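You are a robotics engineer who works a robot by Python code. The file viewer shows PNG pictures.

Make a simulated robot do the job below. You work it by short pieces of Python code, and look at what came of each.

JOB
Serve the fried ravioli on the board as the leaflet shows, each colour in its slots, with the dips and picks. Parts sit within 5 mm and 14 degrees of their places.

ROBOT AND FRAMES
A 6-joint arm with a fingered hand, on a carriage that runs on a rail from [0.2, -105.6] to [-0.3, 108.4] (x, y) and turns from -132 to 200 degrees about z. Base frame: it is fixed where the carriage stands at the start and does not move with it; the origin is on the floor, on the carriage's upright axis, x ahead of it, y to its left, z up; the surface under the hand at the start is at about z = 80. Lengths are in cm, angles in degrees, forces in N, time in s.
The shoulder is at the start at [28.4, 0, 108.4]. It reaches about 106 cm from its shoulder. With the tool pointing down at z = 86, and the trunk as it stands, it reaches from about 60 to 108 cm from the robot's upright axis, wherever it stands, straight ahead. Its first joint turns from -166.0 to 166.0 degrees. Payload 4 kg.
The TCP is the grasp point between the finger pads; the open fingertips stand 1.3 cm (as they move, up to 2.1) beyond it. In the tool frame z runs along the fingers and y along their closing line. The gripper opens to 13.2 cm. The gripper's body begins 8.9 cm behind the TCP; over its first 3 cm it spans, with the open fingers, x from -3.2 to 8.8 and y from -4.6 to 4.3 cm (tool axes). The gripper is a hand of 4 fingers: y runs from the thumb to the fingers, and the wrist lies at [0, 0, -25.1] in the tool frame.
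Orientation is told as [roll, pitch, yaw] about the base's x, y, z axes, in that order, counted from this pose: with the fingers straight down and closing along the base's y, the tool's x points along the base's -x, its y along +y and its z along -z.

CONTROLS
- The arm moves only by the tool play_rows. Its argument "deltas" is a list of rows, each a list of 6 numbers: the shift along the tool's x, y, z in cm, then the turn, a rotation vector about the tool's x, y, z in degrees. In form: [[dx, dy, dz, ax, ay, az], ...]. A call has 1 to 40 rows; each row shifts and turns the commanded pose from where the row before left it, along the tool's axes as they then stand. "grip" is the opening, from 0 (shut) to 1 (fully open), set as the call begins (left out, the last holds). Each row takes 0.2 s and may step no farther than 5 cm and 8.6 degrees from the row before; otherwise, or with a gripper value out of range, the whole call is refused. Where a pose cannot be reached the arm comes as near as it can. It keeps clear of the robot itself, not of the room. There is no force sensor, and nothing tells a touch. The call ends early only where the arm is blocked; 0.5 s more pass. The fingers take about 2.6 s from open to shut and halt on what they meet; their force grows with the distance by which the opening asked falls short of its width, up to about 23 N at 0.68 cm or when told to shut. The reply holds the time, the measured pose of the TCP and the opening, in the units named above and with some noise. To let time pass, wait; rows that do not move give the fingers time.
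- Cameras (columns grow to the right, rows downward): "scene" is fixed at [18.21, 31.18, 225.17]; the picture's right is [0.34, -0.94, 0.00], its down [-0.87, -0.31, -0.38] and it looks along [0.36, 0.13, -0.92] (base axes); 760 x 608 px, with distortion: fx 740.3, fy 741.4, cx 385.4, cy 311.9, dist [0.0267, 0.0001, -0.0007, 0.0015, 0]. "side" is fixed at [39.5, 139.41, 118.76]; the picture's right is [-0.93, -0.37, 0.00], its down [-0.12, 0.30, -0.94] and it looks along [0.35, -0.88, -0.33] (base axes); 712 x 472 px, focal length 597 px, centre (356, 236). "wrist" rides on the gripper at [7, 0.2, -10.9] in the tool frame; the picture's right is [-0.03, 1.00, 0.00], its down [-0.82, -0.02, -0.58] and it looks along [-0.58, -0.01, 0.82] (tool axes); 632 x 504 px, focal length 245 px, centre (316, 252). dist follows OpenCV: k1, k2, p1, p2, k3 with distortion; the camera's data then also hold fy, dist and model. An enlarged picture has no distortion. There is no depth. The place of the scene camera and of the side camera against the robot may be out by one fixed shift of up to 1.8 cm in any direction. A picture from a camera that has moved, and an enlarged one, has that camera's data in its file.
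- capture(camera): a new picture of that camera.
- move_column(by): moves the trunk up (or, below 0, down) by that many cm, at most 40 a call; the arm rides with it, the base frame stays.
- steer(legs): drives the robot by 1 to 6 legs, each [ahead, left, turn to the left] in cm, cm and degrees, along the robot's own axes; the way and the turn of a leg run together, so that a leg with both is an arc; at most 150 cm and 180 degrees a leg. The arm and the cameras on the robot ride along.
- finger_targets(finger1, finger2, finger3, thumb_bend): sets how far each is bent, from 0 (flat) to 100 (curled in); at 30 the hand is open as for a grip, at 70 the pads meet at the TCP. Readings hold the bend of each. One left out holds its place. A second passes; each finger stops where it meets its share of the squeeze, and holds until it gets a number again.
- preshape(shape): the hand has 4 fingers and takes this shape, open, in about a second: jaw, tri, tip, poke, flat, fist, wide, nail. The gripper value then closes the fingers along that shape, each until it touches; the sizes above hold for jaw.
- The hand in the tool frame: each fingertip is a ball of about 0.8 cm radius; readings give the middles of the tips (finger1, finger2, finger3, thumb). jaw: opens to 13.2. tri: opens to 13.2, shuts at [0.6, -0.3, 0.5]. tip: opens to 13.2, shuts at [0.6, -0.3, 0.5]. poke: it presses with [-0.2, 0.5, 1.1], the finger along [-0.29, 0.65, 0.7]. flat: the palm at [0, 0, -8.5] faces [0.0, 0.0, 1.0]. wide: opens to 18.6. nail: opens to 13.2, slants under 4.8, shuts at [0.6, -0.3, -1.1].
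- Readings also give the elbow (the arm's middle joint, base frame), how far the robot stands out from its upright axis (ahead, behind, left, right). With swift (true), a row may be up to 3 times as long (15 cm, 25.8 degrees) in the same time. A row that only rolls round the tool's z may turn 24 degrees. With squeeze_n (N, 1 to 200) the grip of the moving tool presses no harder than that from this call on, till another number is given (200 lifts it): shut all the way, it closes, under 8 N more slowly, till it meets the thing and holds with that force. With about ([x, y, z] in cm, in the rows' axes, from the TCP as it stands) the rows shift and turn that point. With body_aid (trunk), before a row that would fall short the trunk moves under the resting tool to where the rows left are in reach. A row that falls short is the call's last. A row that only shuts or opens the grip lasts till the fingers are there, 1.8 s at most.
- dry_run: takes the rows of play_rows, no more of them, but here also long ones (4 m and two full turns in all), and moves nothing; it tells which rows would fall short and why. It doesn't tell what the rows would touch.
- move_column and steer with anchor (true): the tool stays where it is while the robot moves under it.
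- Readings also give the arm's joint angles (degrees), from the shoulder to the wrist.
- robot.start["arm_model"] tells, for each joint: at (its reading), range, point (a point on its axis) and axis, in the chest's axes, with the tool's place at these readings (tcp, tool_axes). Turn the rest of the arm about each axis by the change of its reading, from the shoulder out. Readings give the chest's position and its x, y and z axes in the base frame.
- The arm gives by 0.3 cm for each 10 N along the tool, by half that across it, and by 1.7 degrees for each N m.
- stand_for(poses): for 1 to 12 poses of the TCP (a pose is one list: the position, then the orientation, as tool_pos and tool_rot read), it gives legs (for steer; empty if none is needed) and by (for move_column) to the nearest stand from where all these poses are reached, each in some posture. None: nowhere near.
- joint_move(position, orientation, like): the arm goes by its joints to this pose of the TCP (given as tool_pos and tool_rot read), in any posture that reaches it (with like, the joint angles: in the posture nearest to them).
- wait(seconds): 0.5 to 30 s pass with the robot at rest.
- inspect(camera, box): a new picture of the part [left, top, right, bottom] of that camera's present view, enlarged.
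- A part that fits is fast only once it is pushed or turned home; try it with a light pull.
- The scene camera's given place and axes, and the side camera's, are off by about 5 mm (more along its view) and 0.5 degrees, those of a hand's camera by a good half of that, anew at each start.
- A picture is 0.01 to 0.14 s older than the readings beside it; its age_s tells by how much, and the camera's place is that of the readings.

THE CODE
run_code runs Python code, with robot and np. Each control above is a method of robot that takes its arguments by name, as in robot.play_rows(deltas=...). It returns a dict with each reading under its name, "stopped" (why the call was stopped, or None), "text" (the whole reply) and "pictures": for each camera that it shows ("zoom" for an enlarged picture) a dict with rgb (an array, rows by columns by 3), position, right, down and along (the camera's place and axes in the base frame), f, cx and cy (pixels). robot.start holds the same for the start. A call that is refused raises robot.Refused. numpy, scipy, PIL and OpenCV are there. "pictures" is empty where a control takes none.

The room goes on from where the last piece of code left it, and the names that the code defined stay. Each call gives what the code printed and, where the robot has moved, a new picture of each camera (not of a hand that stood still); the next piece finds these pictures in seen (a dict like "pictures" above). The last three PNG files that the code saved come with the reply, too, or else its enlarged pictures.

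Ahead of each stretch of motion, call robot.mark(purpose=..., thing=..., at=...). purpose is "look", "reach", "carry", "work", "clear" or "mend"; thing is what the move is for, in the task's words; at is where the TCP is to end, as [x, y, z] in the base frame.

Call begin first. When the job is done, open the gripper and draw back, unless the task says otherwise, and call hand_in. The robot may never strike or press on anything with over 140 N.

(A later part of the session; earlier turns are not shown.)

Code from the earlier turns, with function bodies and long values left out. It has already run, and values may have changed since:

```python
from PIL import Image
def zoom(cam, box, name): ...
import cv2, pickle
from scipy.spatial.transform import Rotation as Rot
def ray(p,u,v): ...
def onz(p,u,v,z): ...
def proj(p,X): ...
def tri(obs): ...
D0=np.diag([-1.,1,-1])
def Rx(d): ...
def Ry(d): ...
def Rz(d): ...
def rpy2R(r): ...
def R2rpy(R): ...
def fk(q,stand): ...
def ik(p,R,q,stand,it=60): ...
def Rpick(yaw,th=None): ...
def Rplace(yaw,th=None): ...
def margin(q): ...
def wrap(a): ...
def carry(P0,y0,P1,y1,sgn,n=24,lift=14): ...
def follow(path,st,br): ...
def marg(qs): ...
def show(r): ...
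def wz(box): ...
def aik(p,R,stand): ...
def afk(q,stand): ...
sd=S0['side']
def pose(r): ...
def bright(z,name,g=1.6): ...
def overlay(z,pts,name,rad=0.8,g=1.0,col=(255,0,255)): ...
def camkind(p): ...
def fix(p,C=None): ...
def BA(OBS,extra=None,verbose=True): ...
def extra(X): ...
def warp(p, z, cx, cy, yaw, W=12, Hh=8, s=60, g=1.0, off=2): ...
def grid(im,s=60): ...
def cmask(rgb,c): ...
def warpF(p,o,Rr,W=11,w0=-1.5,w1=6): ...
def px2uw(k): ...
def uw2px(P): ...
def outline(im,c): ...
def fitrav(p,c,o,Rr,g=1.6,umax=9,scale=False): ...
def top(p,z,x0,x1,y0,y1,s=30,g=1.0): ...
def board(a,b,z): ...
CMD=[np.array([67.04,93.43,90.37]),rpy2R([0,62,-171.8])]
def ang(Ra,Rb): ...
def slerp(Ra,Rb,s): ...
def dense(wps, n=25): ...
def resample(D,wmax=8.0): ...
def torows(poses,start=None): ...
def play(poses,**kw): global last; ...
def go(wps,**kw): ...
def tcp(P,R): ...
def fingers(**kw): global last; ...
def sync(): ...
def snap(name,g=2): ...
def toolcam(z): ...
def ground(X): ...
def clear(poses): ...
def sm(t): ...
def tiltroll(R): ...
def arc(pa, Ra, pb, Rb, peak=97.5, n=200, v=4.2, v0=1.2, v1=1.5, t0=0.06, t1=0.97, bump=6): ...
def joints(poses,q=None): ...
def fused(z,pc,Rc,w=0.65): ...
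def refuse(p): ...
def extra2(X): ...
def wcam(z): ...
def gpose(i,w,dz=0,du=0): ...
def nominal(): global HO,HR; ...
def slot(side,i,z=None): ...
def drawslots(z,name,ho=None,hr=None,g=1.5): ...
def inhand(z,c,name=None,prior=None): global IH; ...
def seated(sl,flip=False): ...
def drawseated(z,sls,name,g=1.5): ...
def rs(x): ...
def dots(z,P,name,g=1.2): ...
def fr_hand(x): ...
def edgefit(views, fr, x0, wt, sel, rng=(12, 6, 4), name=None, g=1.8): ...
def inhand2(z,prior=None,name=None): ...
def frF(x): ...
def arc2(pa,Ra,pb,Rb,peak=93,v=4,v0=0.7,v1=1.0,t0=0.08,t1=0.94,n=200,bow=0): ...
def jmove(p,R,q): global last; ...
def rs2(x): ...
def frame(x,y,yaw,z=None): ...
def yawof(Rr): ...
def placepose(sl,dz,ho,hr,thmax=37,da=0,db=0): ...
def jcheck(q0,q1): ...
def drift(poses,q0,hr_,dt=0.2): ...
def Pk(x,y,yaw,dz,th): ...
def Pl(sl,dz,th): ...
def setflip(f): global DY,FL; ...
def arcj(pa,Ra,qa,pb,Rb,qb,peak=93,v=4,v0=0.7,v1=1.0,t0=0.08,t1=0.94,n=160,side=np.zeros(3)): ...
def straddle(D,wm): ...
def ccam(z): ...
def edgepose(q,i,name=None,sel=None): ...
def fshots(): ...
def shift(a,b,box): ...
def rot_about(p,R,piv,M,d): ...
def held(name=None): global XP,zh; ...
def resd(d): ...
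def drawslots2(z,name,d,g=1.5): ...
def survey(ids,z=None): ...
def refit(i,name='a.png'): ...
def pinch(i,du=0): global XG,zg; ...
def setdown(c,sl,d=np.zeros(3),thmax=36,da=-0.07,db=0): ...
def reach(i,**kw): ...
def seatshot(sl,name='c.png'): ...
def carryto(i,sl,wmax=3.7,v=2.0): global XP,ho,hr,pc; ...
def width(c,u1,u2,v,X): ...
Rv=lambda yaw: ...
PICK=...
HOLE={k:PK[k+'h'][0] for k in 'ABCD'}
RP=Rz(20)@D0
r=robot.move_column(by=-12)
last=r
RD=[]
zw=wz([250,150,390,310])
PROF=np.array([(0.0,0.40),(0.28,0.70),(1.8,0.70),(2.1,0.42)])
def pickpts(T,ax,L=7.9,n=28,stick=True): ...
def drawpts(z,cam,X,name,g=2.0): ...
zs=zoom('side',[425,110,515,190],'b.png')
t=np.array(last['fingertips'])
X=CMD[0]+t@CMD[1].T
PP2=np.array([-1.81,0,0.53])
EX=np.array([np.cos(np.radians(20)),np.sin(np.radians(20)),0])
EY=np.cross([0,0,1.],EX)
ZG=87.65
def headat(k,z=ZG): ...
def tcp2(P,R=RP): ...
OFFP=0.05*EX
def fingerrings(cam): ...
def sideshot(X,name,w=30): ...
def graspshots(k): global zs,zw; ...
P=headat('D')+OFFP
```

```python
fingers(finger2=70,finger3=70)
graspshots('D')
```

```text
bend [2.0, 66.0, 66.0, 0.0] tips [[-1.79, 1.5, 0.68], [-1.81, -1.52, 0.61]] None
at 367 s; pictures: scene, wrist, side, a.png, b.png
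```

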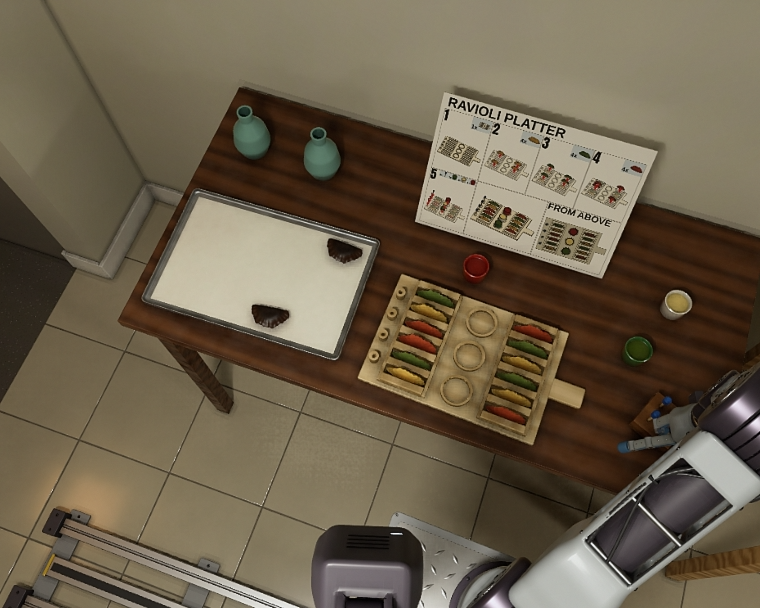

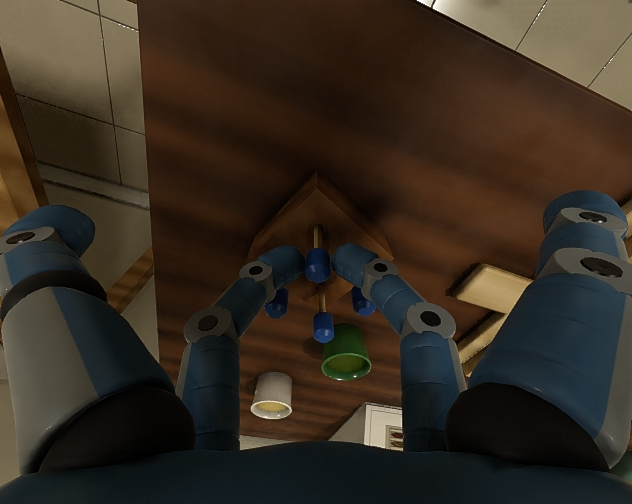

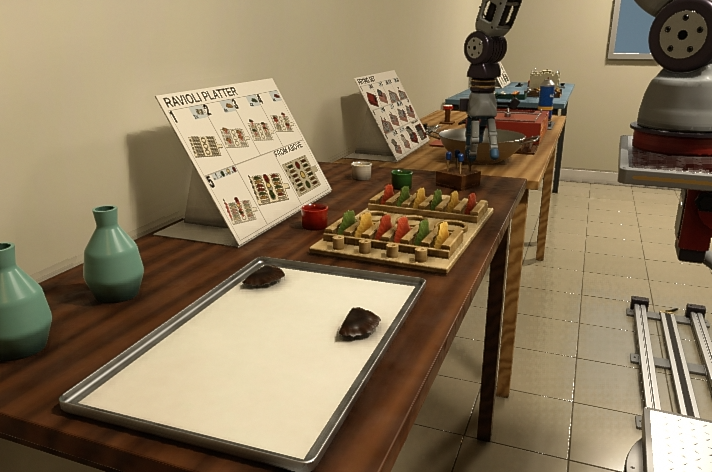

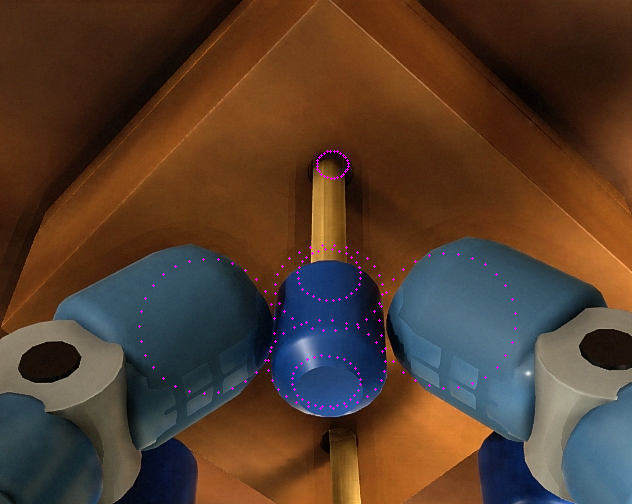

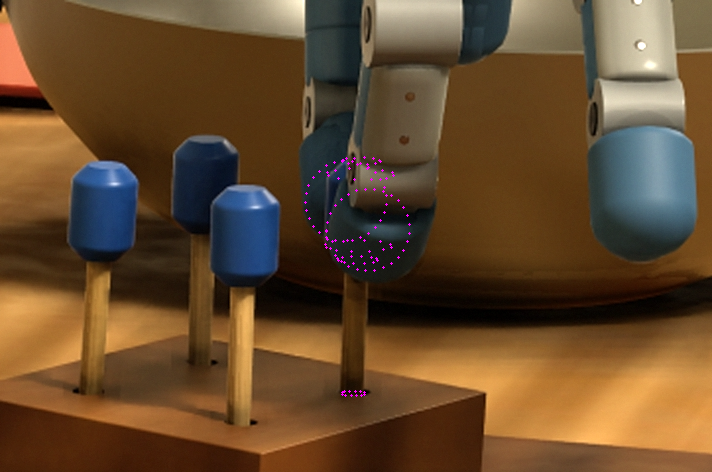

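```python
HOLD={1:np.array([63.18,50.07,83.61]),2:np.array([68.16,49.91,83.61]),3:np.array([73.18,49.74,83.61]),4:np.array([78.18,49.56,83.61])}
def rounded(pts,cuts,n=60):
    pts=[np.array(p,float) for p in pts]; out=[pts[0]]
    def line(a,b): return [a+(b-a)*t for t in np.linspace(0,1,max(2,int(np.linalg.norm(b-a)*8)))[1:]]
    for i in range(1,len(pts)-1):
        a,b,c=pts[i-1:i+2]; ca,cb=cuts[i-1]; A=b+(a-b)/np.linalg.norm(a-b)*ca; B=b+(c-b)/np.linalg.norm(c-b)*cb
        if np.linalg.norm(A-out[-1])>1e-6: out+=line(out[-1],A)
        out+=[(1-t)**2*A+2*t*(1-t)*b+t*t*B for t in np.linspace(0,1,n)[1:]]
    if np.linalg.norm(pts[-1]-out[-1])>1e-6: out+=line(out[-1],pts[-1])
    return np.array(out)
def path(P,Ra,Rb,off,v=2.2,v0=0.6,v1=0.6,acc=0.22,ta=0.15,tb=0.85,wmax=5):
    s=np.r_[0,np.cumsum(np.linalg.norm(np.diff(P,axis=0),axis=1))]; D=[]
    for x,si in zip(P,s):
        R=slerp(Ra,Rb,sm((si/s[-1]-ta)/(tb-ta))); D.append((x-R@off,R,min(v,v0+acc*si,v1+acc*(s[-1]-si))))
    return resample(D,wmax)
def pickclear(ps,others):
    m=9e9
    for p,R in ps:
        St=np.array([p+R@(PP2+[0,0,s]) for s in np.linspace(0,7.0,15)])
        for T in others:
            for z in np.linspace(T[2]-4,T[2]-0.5,8): m=min(m,np.linalg.norm(St-[T[0],T[1],z],axis=1).min()-0.95)
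    return m
def pickcarry(k,h,others,zh=91.5,Rb=None):
    Pa=CMD[0]+CMD[1]@PP2; Pb=np.r_[HOLD[h][:2],zh]
    P=rounded([Pa,np.r_[Pa[:2],98.5],np.r_[Pb[:2],96.5],Pb],[(5.0,12),(14,4.0)])
    ps=path(P,CMD[1],RP if Rb is None else Rb,PP2,v=2.3)
    Q=joints(ps); print('rows',len(ps),'q6min',Q[:,5].min().round(),'marg',marg(Q).min().round(),'step',np.abs(np.diff(Q,axis=0)).max().round(1),'pick clear',round(pickclear(ps,others),2))
    assert Q[:,5].min()>8 and marg(Q).min()>3 and pickclear(ps,others)>0.7
    return ps
robot.mark(purpose="carry",thing="pick",at=tcp2(np.r_[HOLD[4][:2],88.2]).tolist())
pc=pickcarry('D',4,[PICK[k] for k in 'ABC']); kk=int(len(pc)*0.62)
play(pc[:kk]); print(last['fingertips'])
zw=wz([275,185,355,295]); Image.fromarray(np.clip(zw['rgb']*2.2,0,255).astype(np.uint8)).save('a.png')
zs=sideshot(CMD[0]+CMD[1]@PP2-[0,0,3],'b.png',45)
```

```text
rows 36 q6min 22.0 marg 24.0 step 2.9 pick clear 1.45
t 371.5 rows 22 pos [71.97 26.84 97.72] err [-0.14  0.17 -0.08] [-0.09 -0.03  0.1 ] stop None q [-16.3, 29.6, 0.0, 115.1, -0.2, 35.2, -95.2]
[[1.72, 10.22, -1.32], [-1.82, 1.24, 0.63], [-1.76, -1.41, 0.71], [1.77, -10.08, -1.41]]
at 371 s; pictures: scene, wrist, side, a.png, b.png
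```

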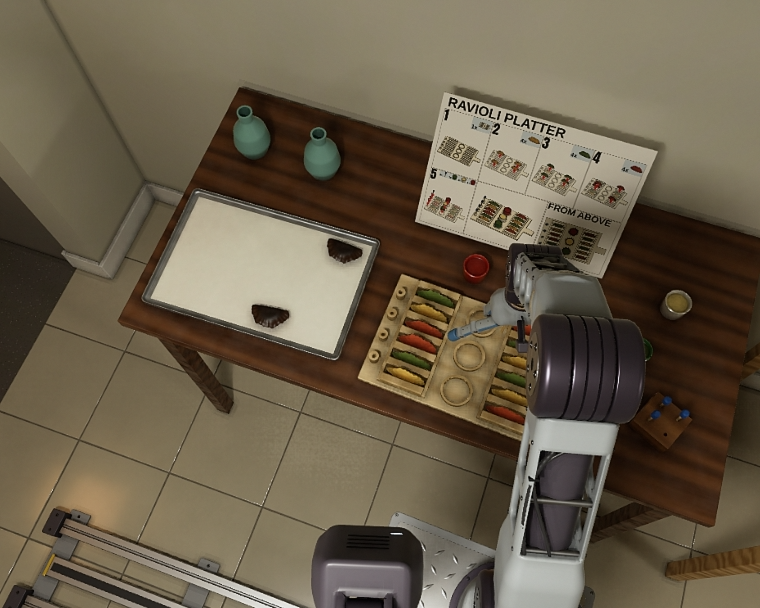

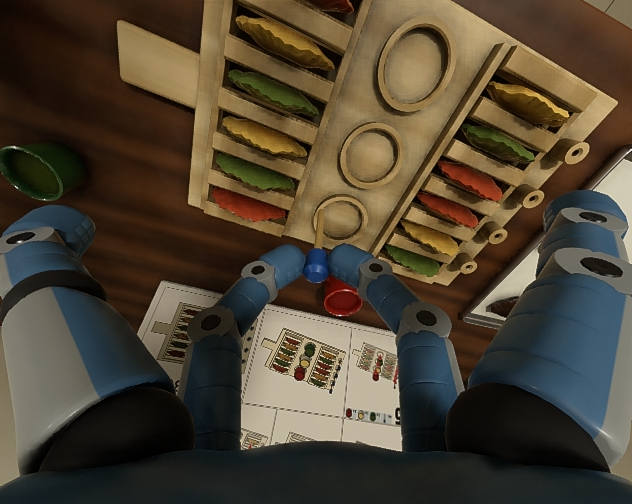

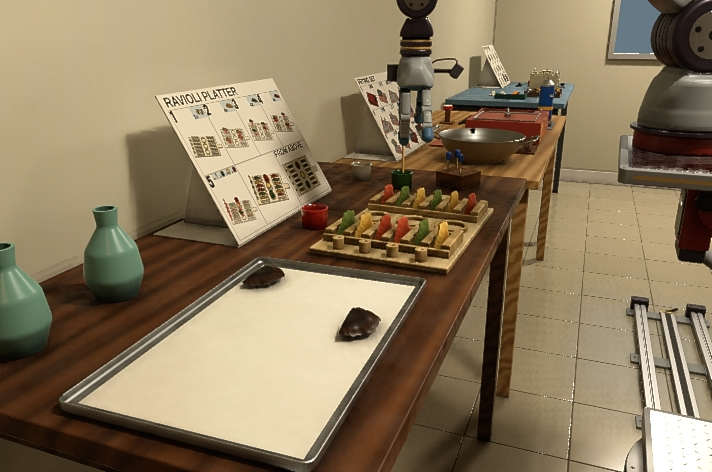

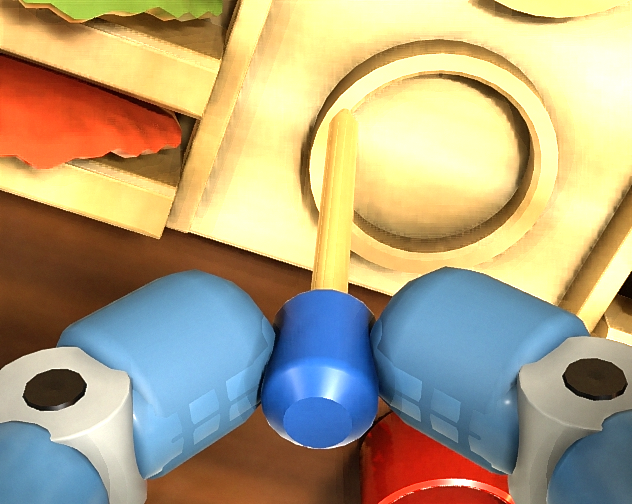

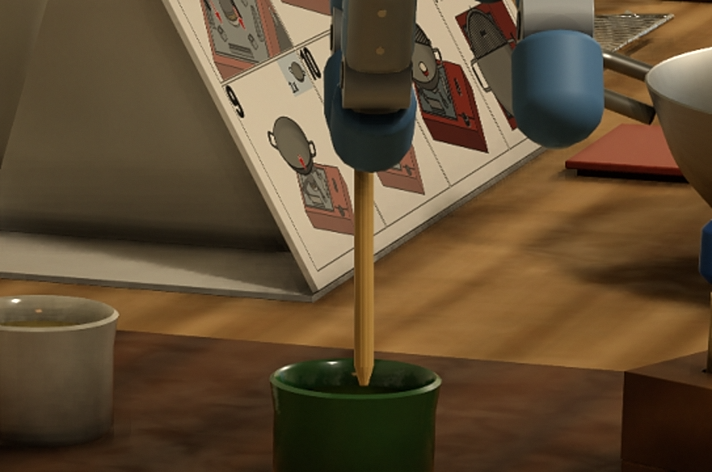

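```python
cw,cs=ccam(zw),fix(zs)
tip,e=tri([(cw,344.5,113),(cs,364,385)]); tt=CMD[1].T@(tip-CMD[0]); print('tip',tip,e,'tool',tt)
tc=toolcam(zw)
for zt in (-0.7,-0.6,-0.5): print('top',onz(tc,315,423,zt))
# plane intersections for the stick axis
def plane(c,a,b):
    o,d1=ray(c,*a); _,d2=ray(c,*b); n=np.cross(d1,d2); return o,n/np.linalg.norm(n)
o1,n1=plane(cw,(330,288),(343.3,130)); o2,n2=plane(cs,(365,175),(363.7,360))
ax=np.cross(n1,n2); ax*=-np.sign(ax[2]); ax/=np.linalg.norm(ax); print('axis tool',CMD[1].T@ax)
for zz in (CMD[0][2]+0.6,CMD[0][2]-0.65,tip[2]):
    X=np.linalg.solve([n1,n2,[0,0,1]],[n1@o1,n2@o2,zz]); print(CMD[1].T@(X-CMD[0]))
print('finger centre side',CMD[1].T@(tri([(cw,*proj(cw,CMD[0]+CMD[1]@[-1.81,1.3,0.65])[0]),(cs,372,128)])[0]-CMD[0]), proj(cs,CMD[0]+CMD[1]@[-1.81,1.3,0.65]))
```

```text
tip [73.53 27.57 90.64] [0.1, 0.1] tool [-1.64  0.36  7.17]
top [-1.89 -0.16 -0.7 ]
top [-1.98 -0.16 -0.6 ]
top [-2.07 -0.17 -0.5 ]
axis tool [0.01 0.06 1.  ]
[-1.67 -0.09 -0.6 ]
[-1.65 -0.02  0.65]
[-1.56  0.37  7.17]
finger centre side [-1.61  1.29  0.49] [[361.35 133.42]]
at 371 s; pictures: none, as the robot has not moved
```

```python
def alignR(axT,R0=RP):
    a=R0@axT/np.linalg.norm(axT); v=np.cross(a,[0,0,-1.]); s=np.linalg.norm(v)
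    return Rot.from_rotvec(v/max(s,1e-9)*np.arcsin(s)).as_matrix()@R0
tipT=np.array([-1.80,0.37,7.17]); axT=np.array([0.011,0.06,1.0]); DH=0.2*EX
def finish(ps,h,hov=1.0):
    Rb=alignR(axT); pb=HOLD[h]+[0,0,hov]+DH-Rb@tipT; dP=(pb+Rb@PP2)-(ps[-1][0]+ps[-1][1]@PP2); dR=Rot.from_matrix(Rb@ps[-1][1].T).as_rotvec(); out=[]
    for (p,R),t in zip(ps,np.linspace(0,1,len(ps)+1)[1:]):
        s=sm(t/0.85); Rn=Rot.from_rotvec(dR*s).as_matrix()@R; out.append((p+R@PP2+dP*s-Rn@PP2,Rn))
    return out
def circ(c,r,n=24): a=np.linspace(0,2*np.pi,n,endpoint=False); return c+r*np.stack([np.cos(a),np.sin(a),0*a],1)
def hovershots(h):
    global zw,zs
    zw=wz([280,180,360,300]); zs=sideshot(HOLD[h]+[0,0,3.6],'b.png',42)
    Image.fromarray(np.clip(zw['rgb']*2.0,0,255).astype(np.uint8)).save('a.png')
    zt=wz([295,180,345,230]); Image.fromarray(np.clip(zt['rgb']*2.0,0,255).astype(np.uint8)).save('c.png'); globals()['zt']=zt
    print('tips',last['fingertips'][1:3]); 
    for nm,c in (('zw',ccam(zw)),('zt',ccam(zt)),('side',fix(zs))):
        d=DH if nm=='side' else 0*DH; print(nm,'pred tip',proj(c,CMD[0]-d+CMD[1]@tipT).round(),'hole',proj(c,HOLD[h]+DH-d).round())
play(finish(pc[kk:],4)); hovershots(4)
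```

```text
t 374.7 rows 14 pos [76.44 49.05 91.78] err [-0.14  0.01  0.01] [ 0.08  0.17 -0.02] stop None q [-36.6, 48.4, 0.0, 88.5, -5.0, 43.6, -71.3]
tips [[-1.82, 1.24, 0.63], [-1.76, -1.41, 0.71]]
zw pred tip [[322. 127.]] hole [[324. 104.]]
zt pred tip [[331. 304.]] hole [[336. 249.]]
side pred tip [[358. 361.]] hole [[359. 407.]]
at 375 s; pictures: scene, wrist, side, b.png, a.png, c.png
```

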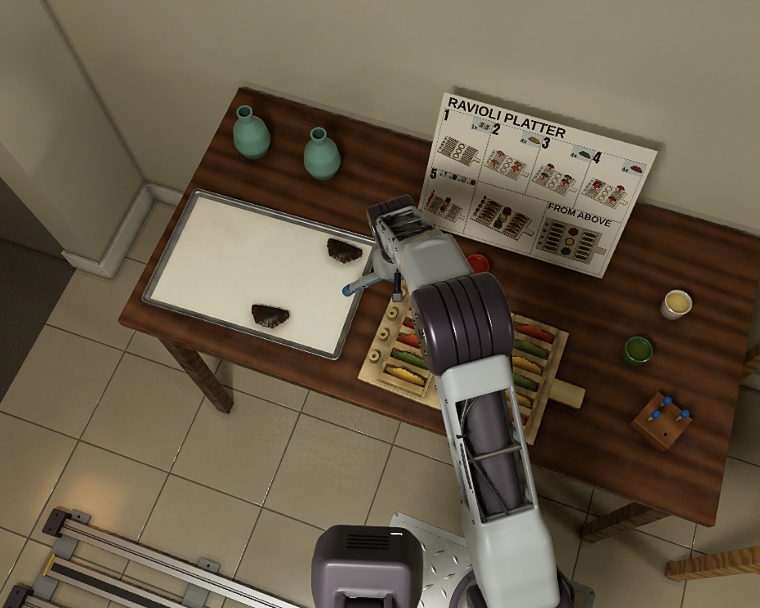

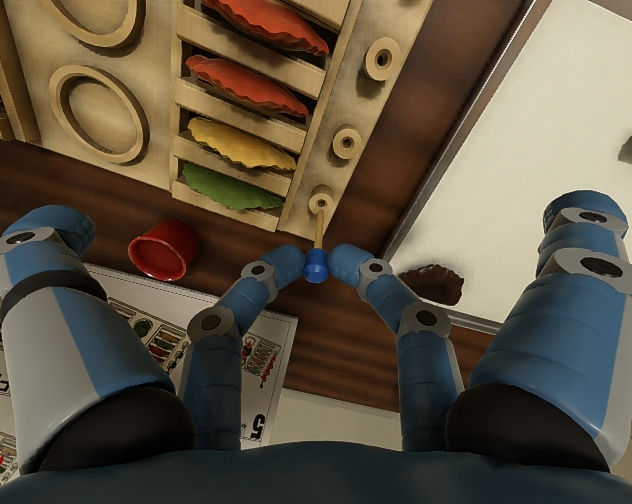

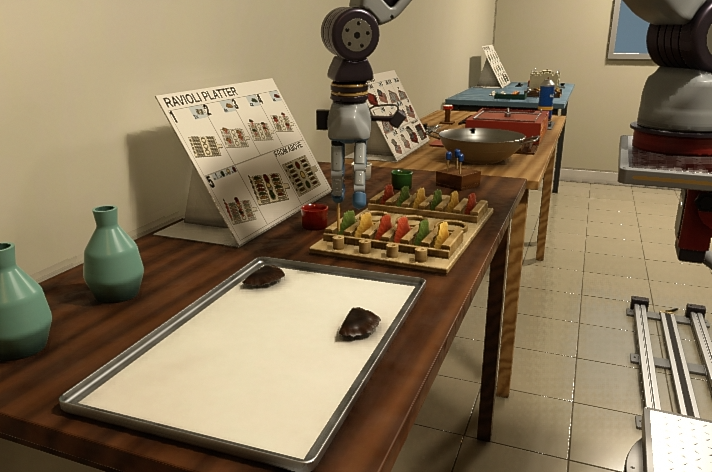

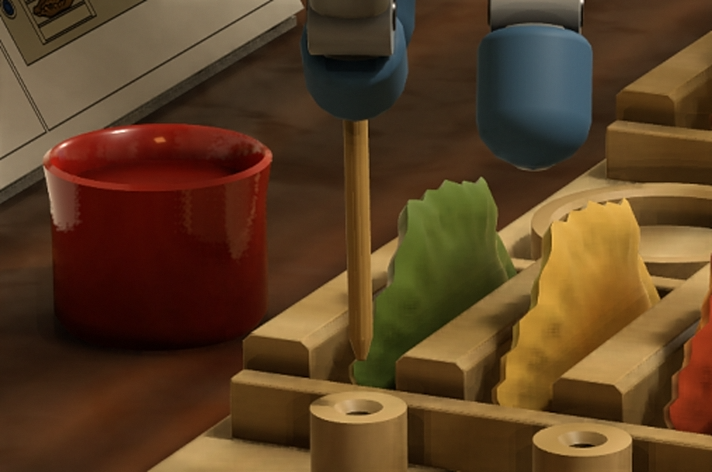

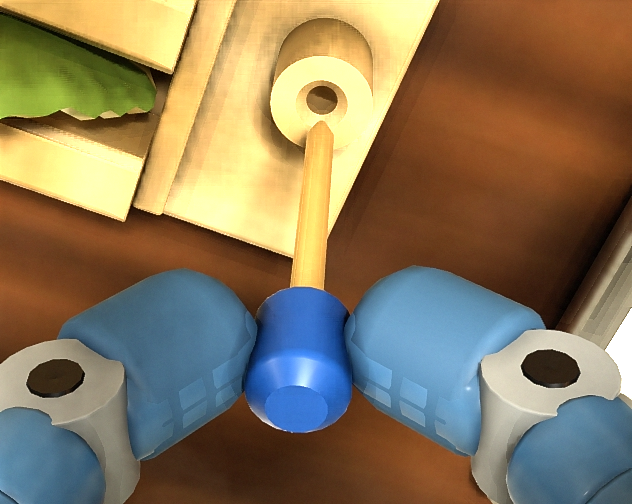

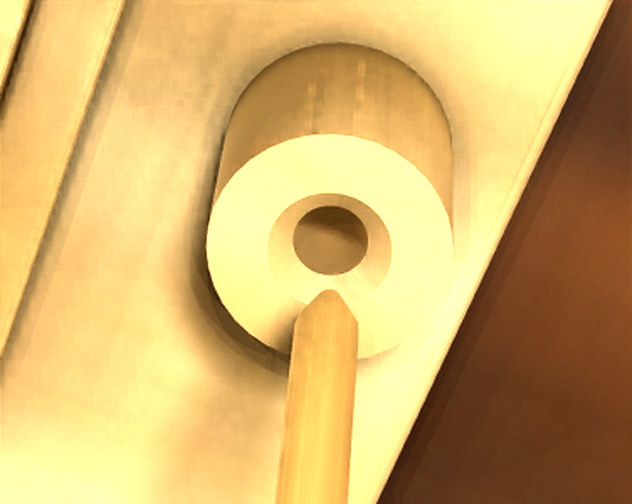

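```python
def insert(h,d=np.zeros(3),depth=2.3,hov=1.0):
    p,R=CMD[0]+d,CMD[1]
    go([(p-[0,0,hov*0.7],R,0.4),(p-[0,0,hov+depth],R,0.5)]); print('tips',last['fingertips'][1:3])
    global zw,zs
    zw=wz([280,180,360,300]); zs=sideshot(HOLD[h]+[0,0,2.6],'b.png',42)
    Image.fromarray(np.clip(zw['rgb']*2.0,0,255).astype(np.uint8)).save('a.png')
insert(4,d=-0.02*EY)
```

```text
t 376.4 rows 7 pos [76.43 49.14 88.39] err [-0.16  0.12 -0.08] [ 0.12  0.07 -0.02] stop None q [-36.6, 51.5, 0.0, 88.3, -5.3, 40.6, -70.9]
tips [[-1.82, 1.24, 0.63], [-1.76, -1.41, 0.71]]
at 376 s; pictures: scene, wrist, side, b.png, a.png
```

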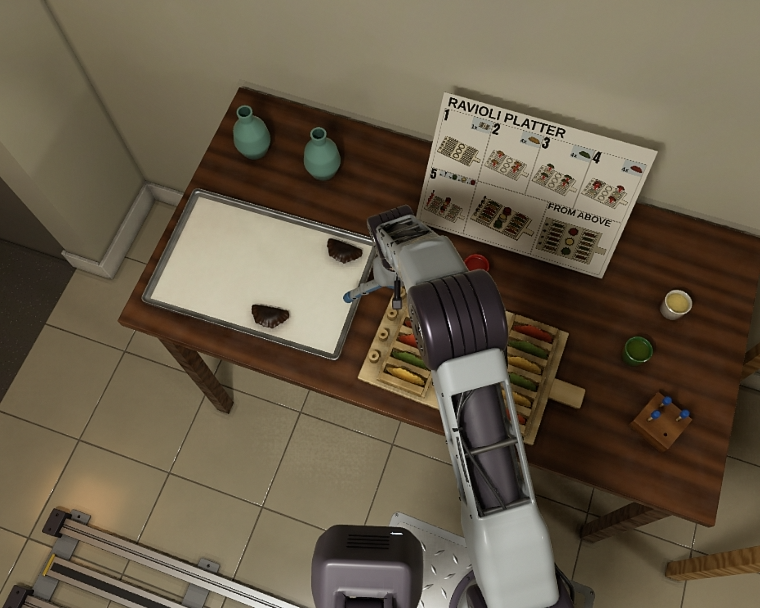

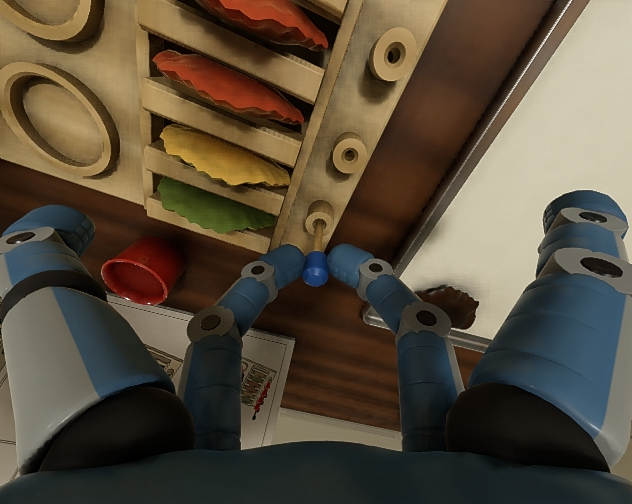

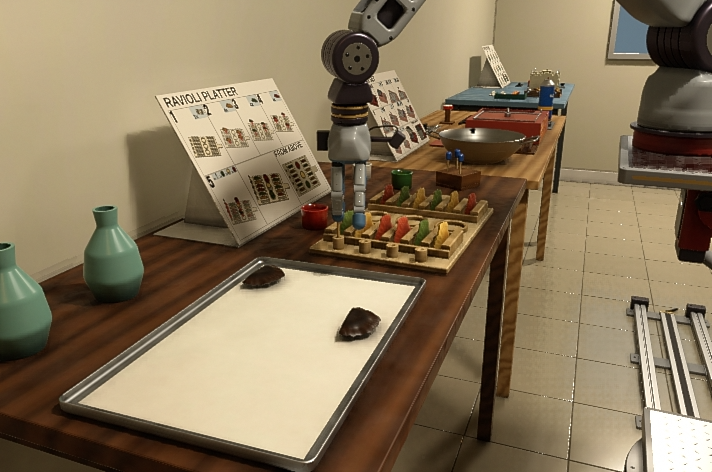

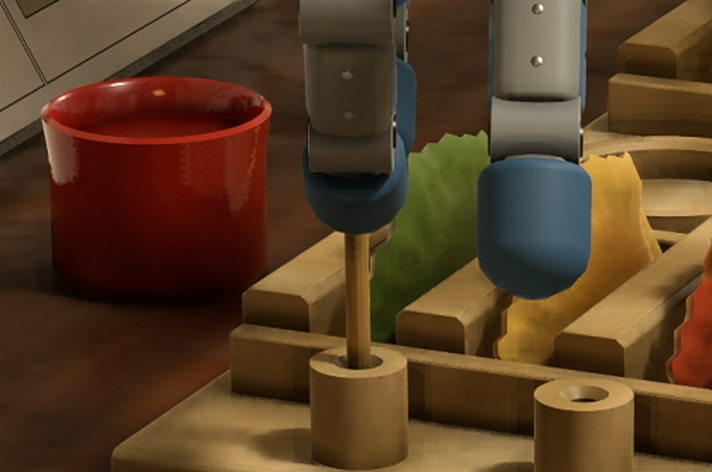

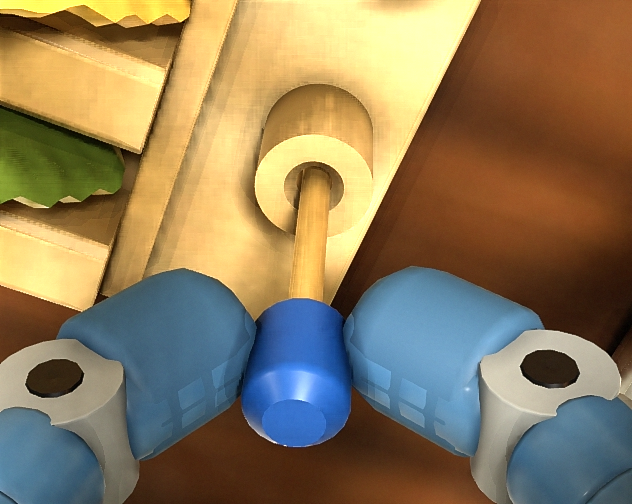

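```python
OFFP=0.14*EX-0.02*EY; ZG=87.75
def release():
    robot.mark(purpose="clear",thing="pick",at=(CMD[0]+[0,0,3]).tolist()); fingers(finger2=61.5,finger3=61.5)
def reachpick(k):
    Pa=CMD[0]+CMD[1]@PP2; Pb=headat(k,ZG)+OFFP
    robot.mark(purpose="reach",thing="pick",at=tcp2(Pb).tolist())
    P=rounded([Pa,np.r_[Pa[:2],95.5],np.r_[Pb[:2],95.5],Pb],[(5.0,12),(12,4.6)])
    ps=path(P,CMD[1],RP,PP2,v=4.2,v0=1.0,v1=0.6,acc=0.4); Q=joints(ps)
    print('rows',len(ps),'q6min',Q[:,5].min().round(),'marg',marg(Q).min().round()); assert Q[:,5].min()>8 and marg(Q).min()>3
    play(ps); graspshots(k)
release(); reachpick('C')
zh=sideshot(HOLD[4]+[0,0,2.2],'c.png',45)
drawpts(zh,fix(zh),pickpts(HOLD[4]+[0,0,5.9],np.array([0,0,-1.]),n=12),'c.png',1.3)
```

```text
bend [2.0, 64.0, 62.0, 0.0] tips [[-1.81, 1.82, 0.59], [-1.89, -2.0, 0.7]] None
rows 20 q6min 21.0 marg 24.0
t 382.0 rows 20 pos [67.01 -4.92 88.2 ] err [ 0.06 -0.   -0.08] [-0.15 -0.16  0.2 ] stop None q [22.5, 38.6, 0.0, 120.6, 0.0, 20.7, -134.3]
at 382 s; pictures: scene, wrist, side, a.png, b.png, c.png
```

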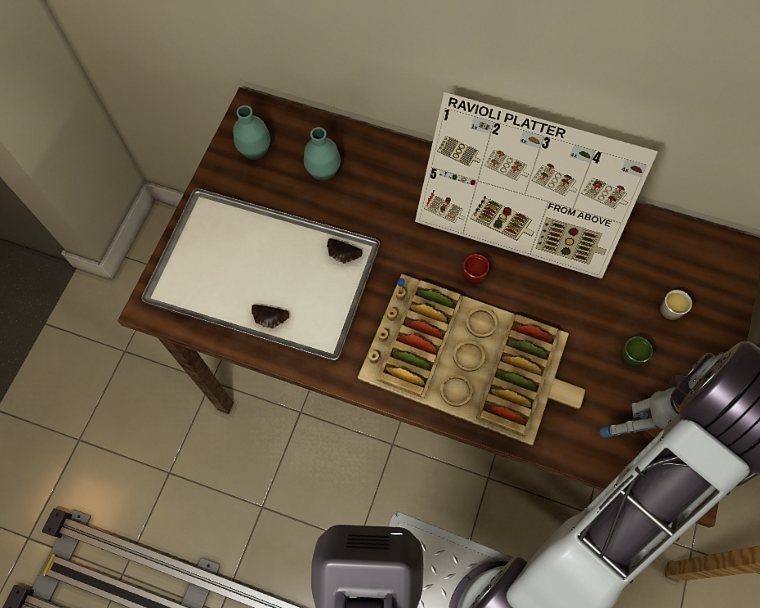

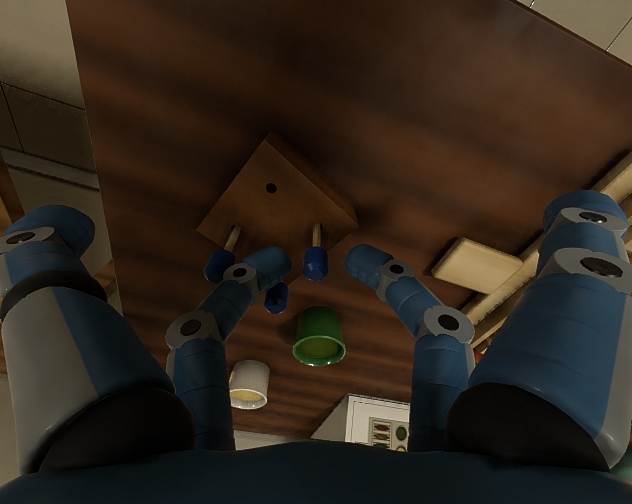

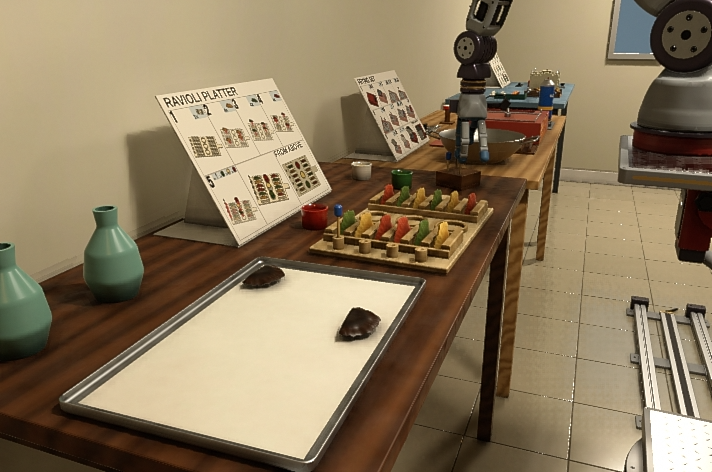

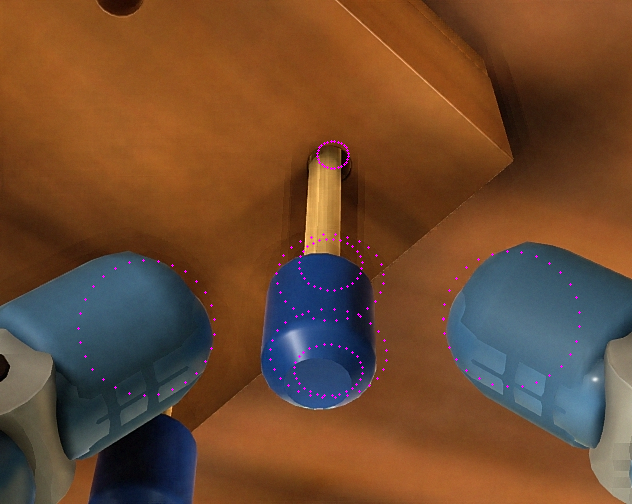

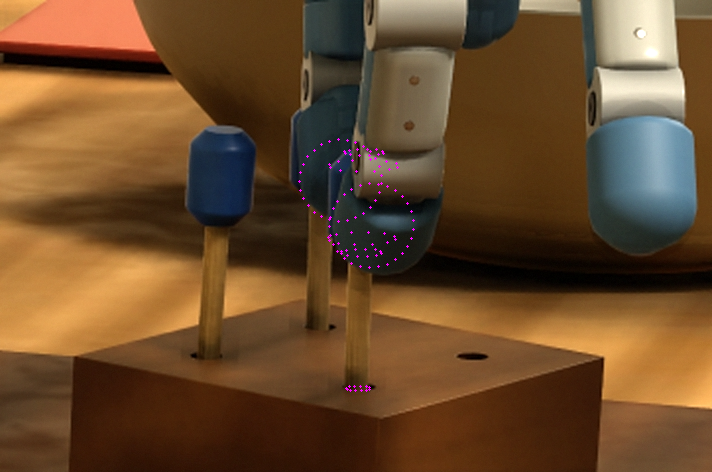

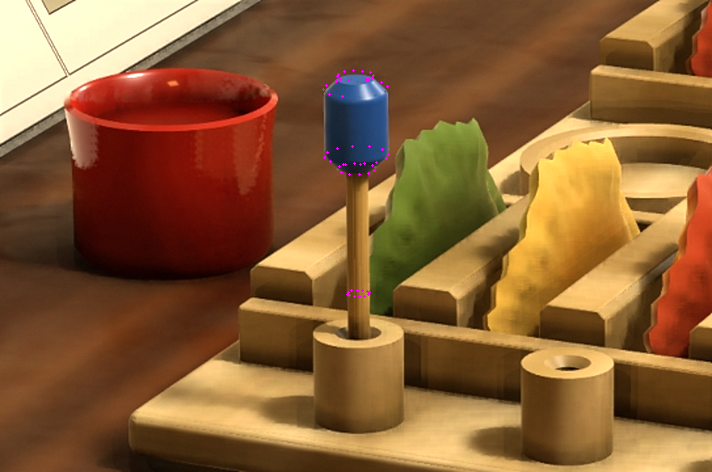

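```python
def grabcarry(k,h,others):
    global tipT,axT,pc
    r=fingers(finger2=70,finger3=70); t=np.array(r['fingertips']); gap=t[1,1]-t[2,1]
    z=wz([275,185,355,295])
    if not 2.4<gap<3.3: print('gap',gap); return False
    tipT=np.array([-1.80,0.3,7.2]); axT=np.array([0.0,0.05,1.0])
    robot.mark(purpose="carry",thing="pick",at=tcp2(np.r_[HOLD[h][:2],88.2]).tolist())
    pc=pickcarry(k,h,others); kk=int(len(pc)*0.4)
    play(pc[:kk]+finish(pc[kk:],h,1.1)); hovershots(h); return True
top_=lambda h:HOLD[h]+[0,0,5.85]
grabcarry('C',3,[PICK['A'],PICK['B'],top_(4)])
```

```text
bend [2.0, 66.0, 65.0, 0.0] tips [[-1.79, 1.42, 0.67], [-1.84, -1.51, 0.71]] None
rows 34 q6min 22.0 marg 23.0 step 2.9 pick clear 2.57
t 390.6 rows 34 pos [71.58 49.3  91.86] err [-0.08  0.05 -0.06] [-0.13 -0.05  0.1 ] stop None q [-39.3, 44.7, 0.0, 96.5, -4.4, 39.8, -69.0]
tips [[-1.84, 1.14, 0.57], [-1.76, -1.39, 0.76]]
zw pred tip [[319. 126.]] hole [[320. 102.]]
zt pred tip [[322. 303.]] hole [[326. 244.]]
side pred tip [[364. 359.]] hole [[364. 411.]]
at 391 s; pictures: scene, wrist, side, b.png, a.png, c.png
```

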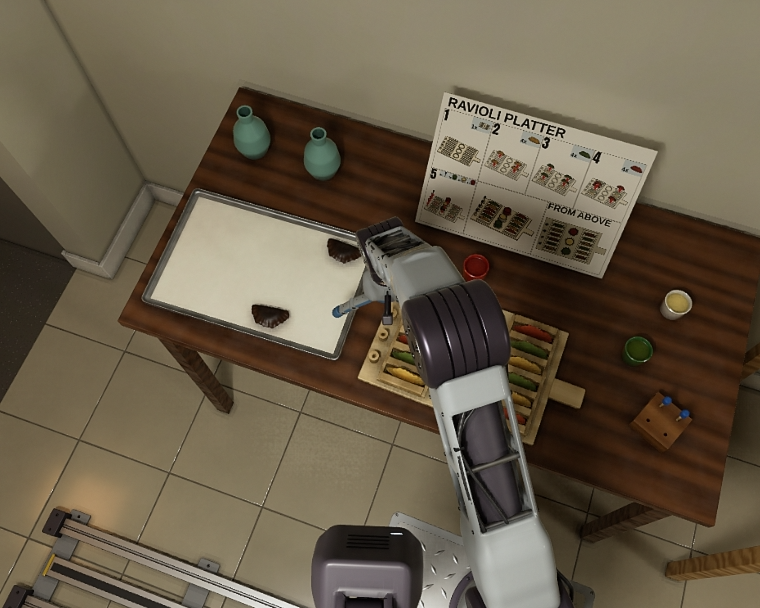

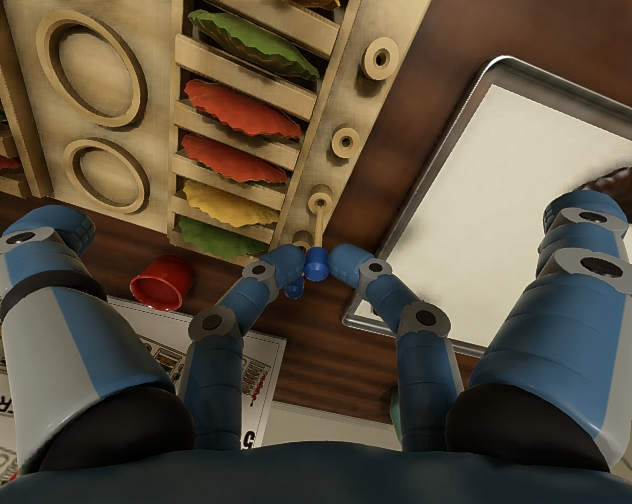

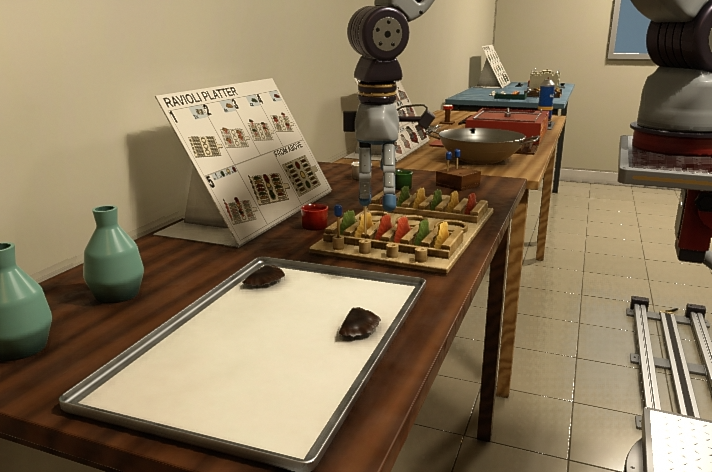

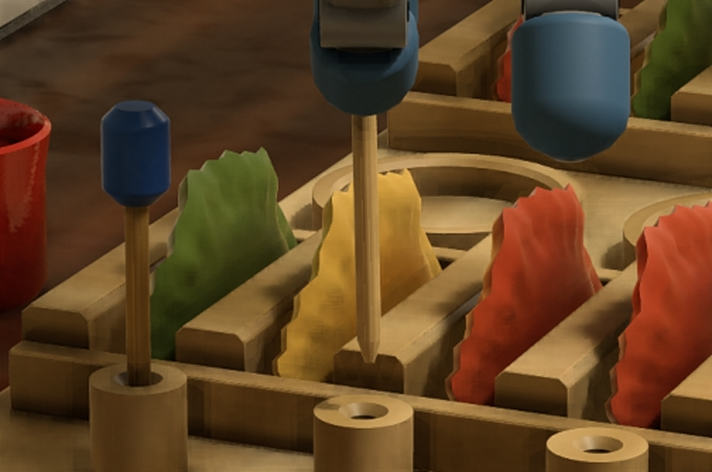

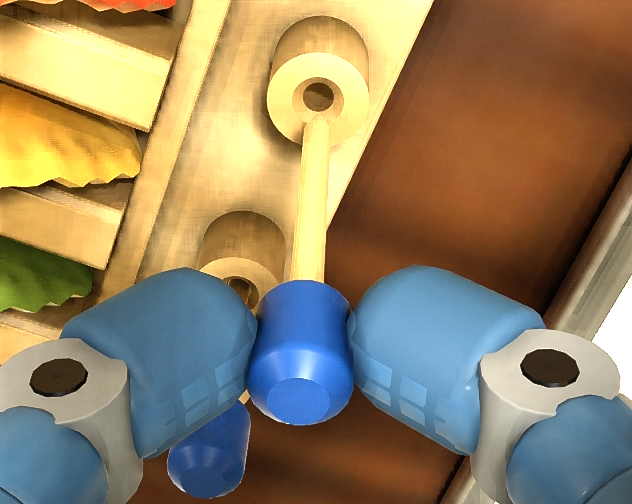

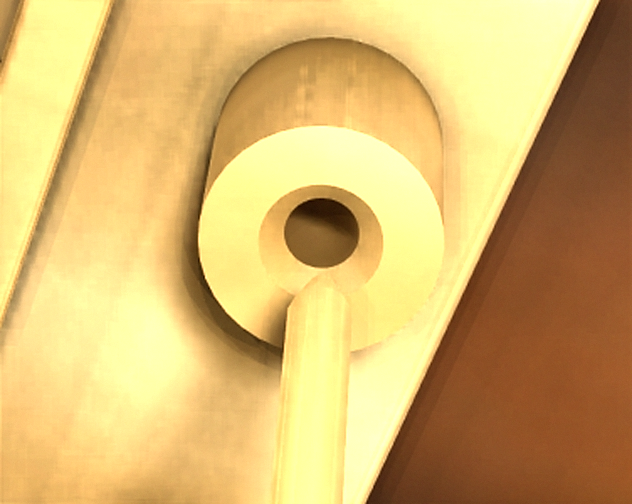

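```python
insert(3,d=0.12*EX-0.02*EY,depth=2.12,hov=1.04)
```

```text
t 392.3 rows 7 pos [71.79 49.31 88.78] err [0.01 0.04 0.02] [-0.13 -0.05  0.1 ] stop None q [-39.2, 47.8, 0.0, 96.2, -4.7, 36.9, -68.6]
tips [[-1.84, 1.14, 0.57], [-1.76, -1.39, 0.76]]
at 392 s; pictures: scene, wrist, side, b.png, a.png
```

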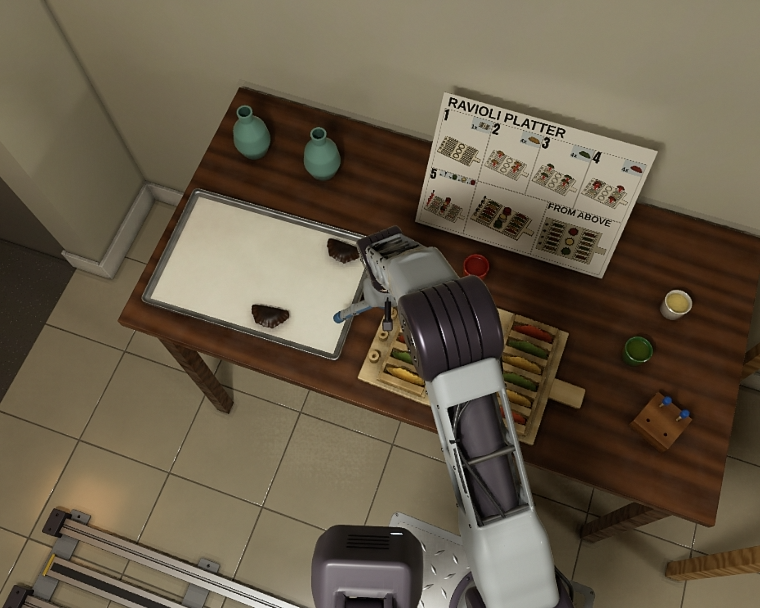

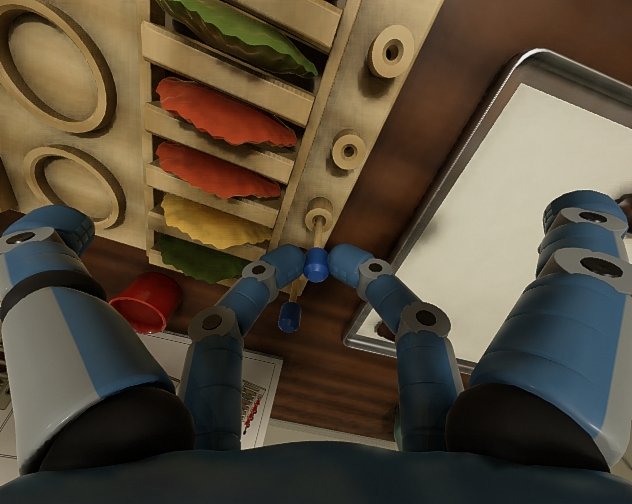

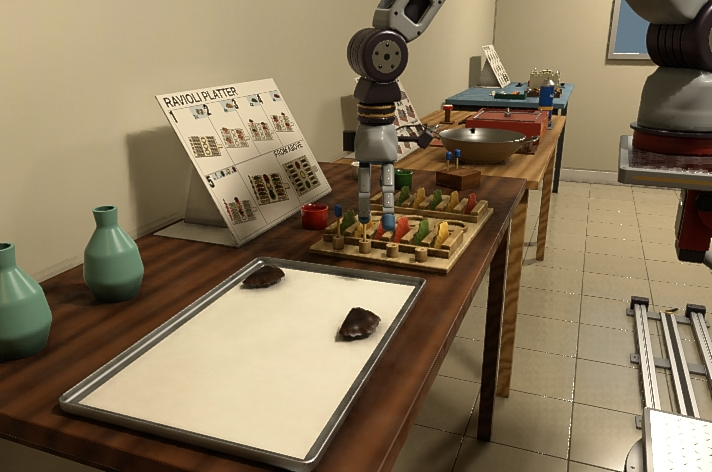

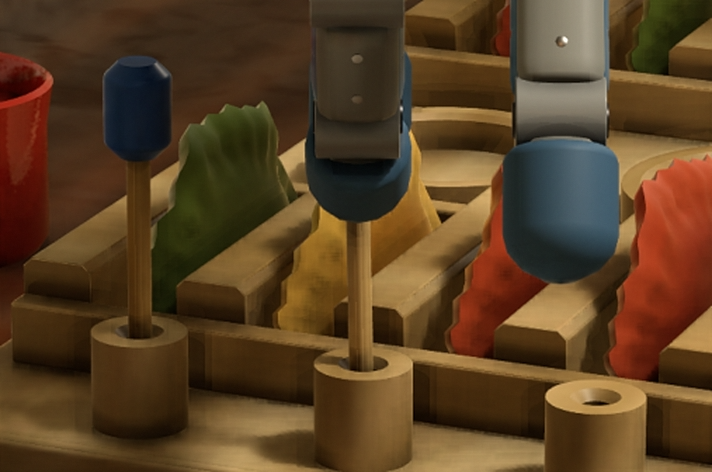

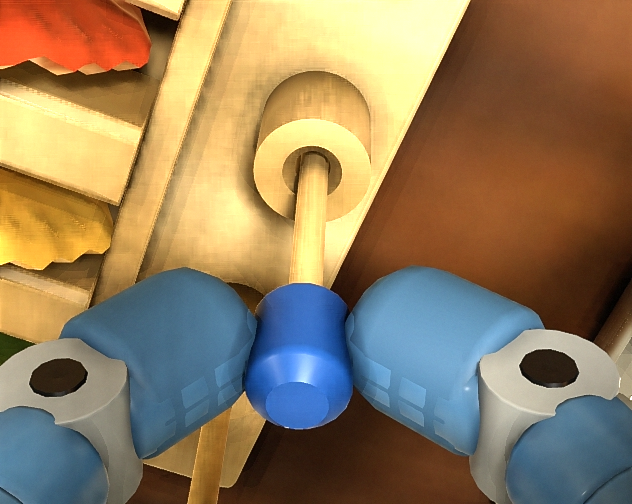

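```python
release(); reachpick('A')
zh=sideshot((HOLD[4]+HOLD[3])/2+[0,0,2.2],'c.png',45)
drawpts(zh,fix(zh),np.vstack([pickpts(top_(h),np.array([0,0,-1.]),n=12,stick=False) for h in (3,4)]),'c.png',1.3)
```

```text
bend [2.0, 64.0, 62.0, 0.0] tips [[-1.85, 1.76, 0.57], [-1.82, -2.02, 0.71]] None
rows 21 q6min 25.0 marg 26.0
t 398.2 rows 21 pos [70.45 -6.36 88.26] err [ 0.15  0.06 -0.02] [-0.26  0.12  0.3 ] stop None q [22.3, 41.3, 0.0, 113.5, -0.5, 25.2, -133.7]
at 398 s; pictures: scene, wrist, side, a.png, b.png, c.png
```

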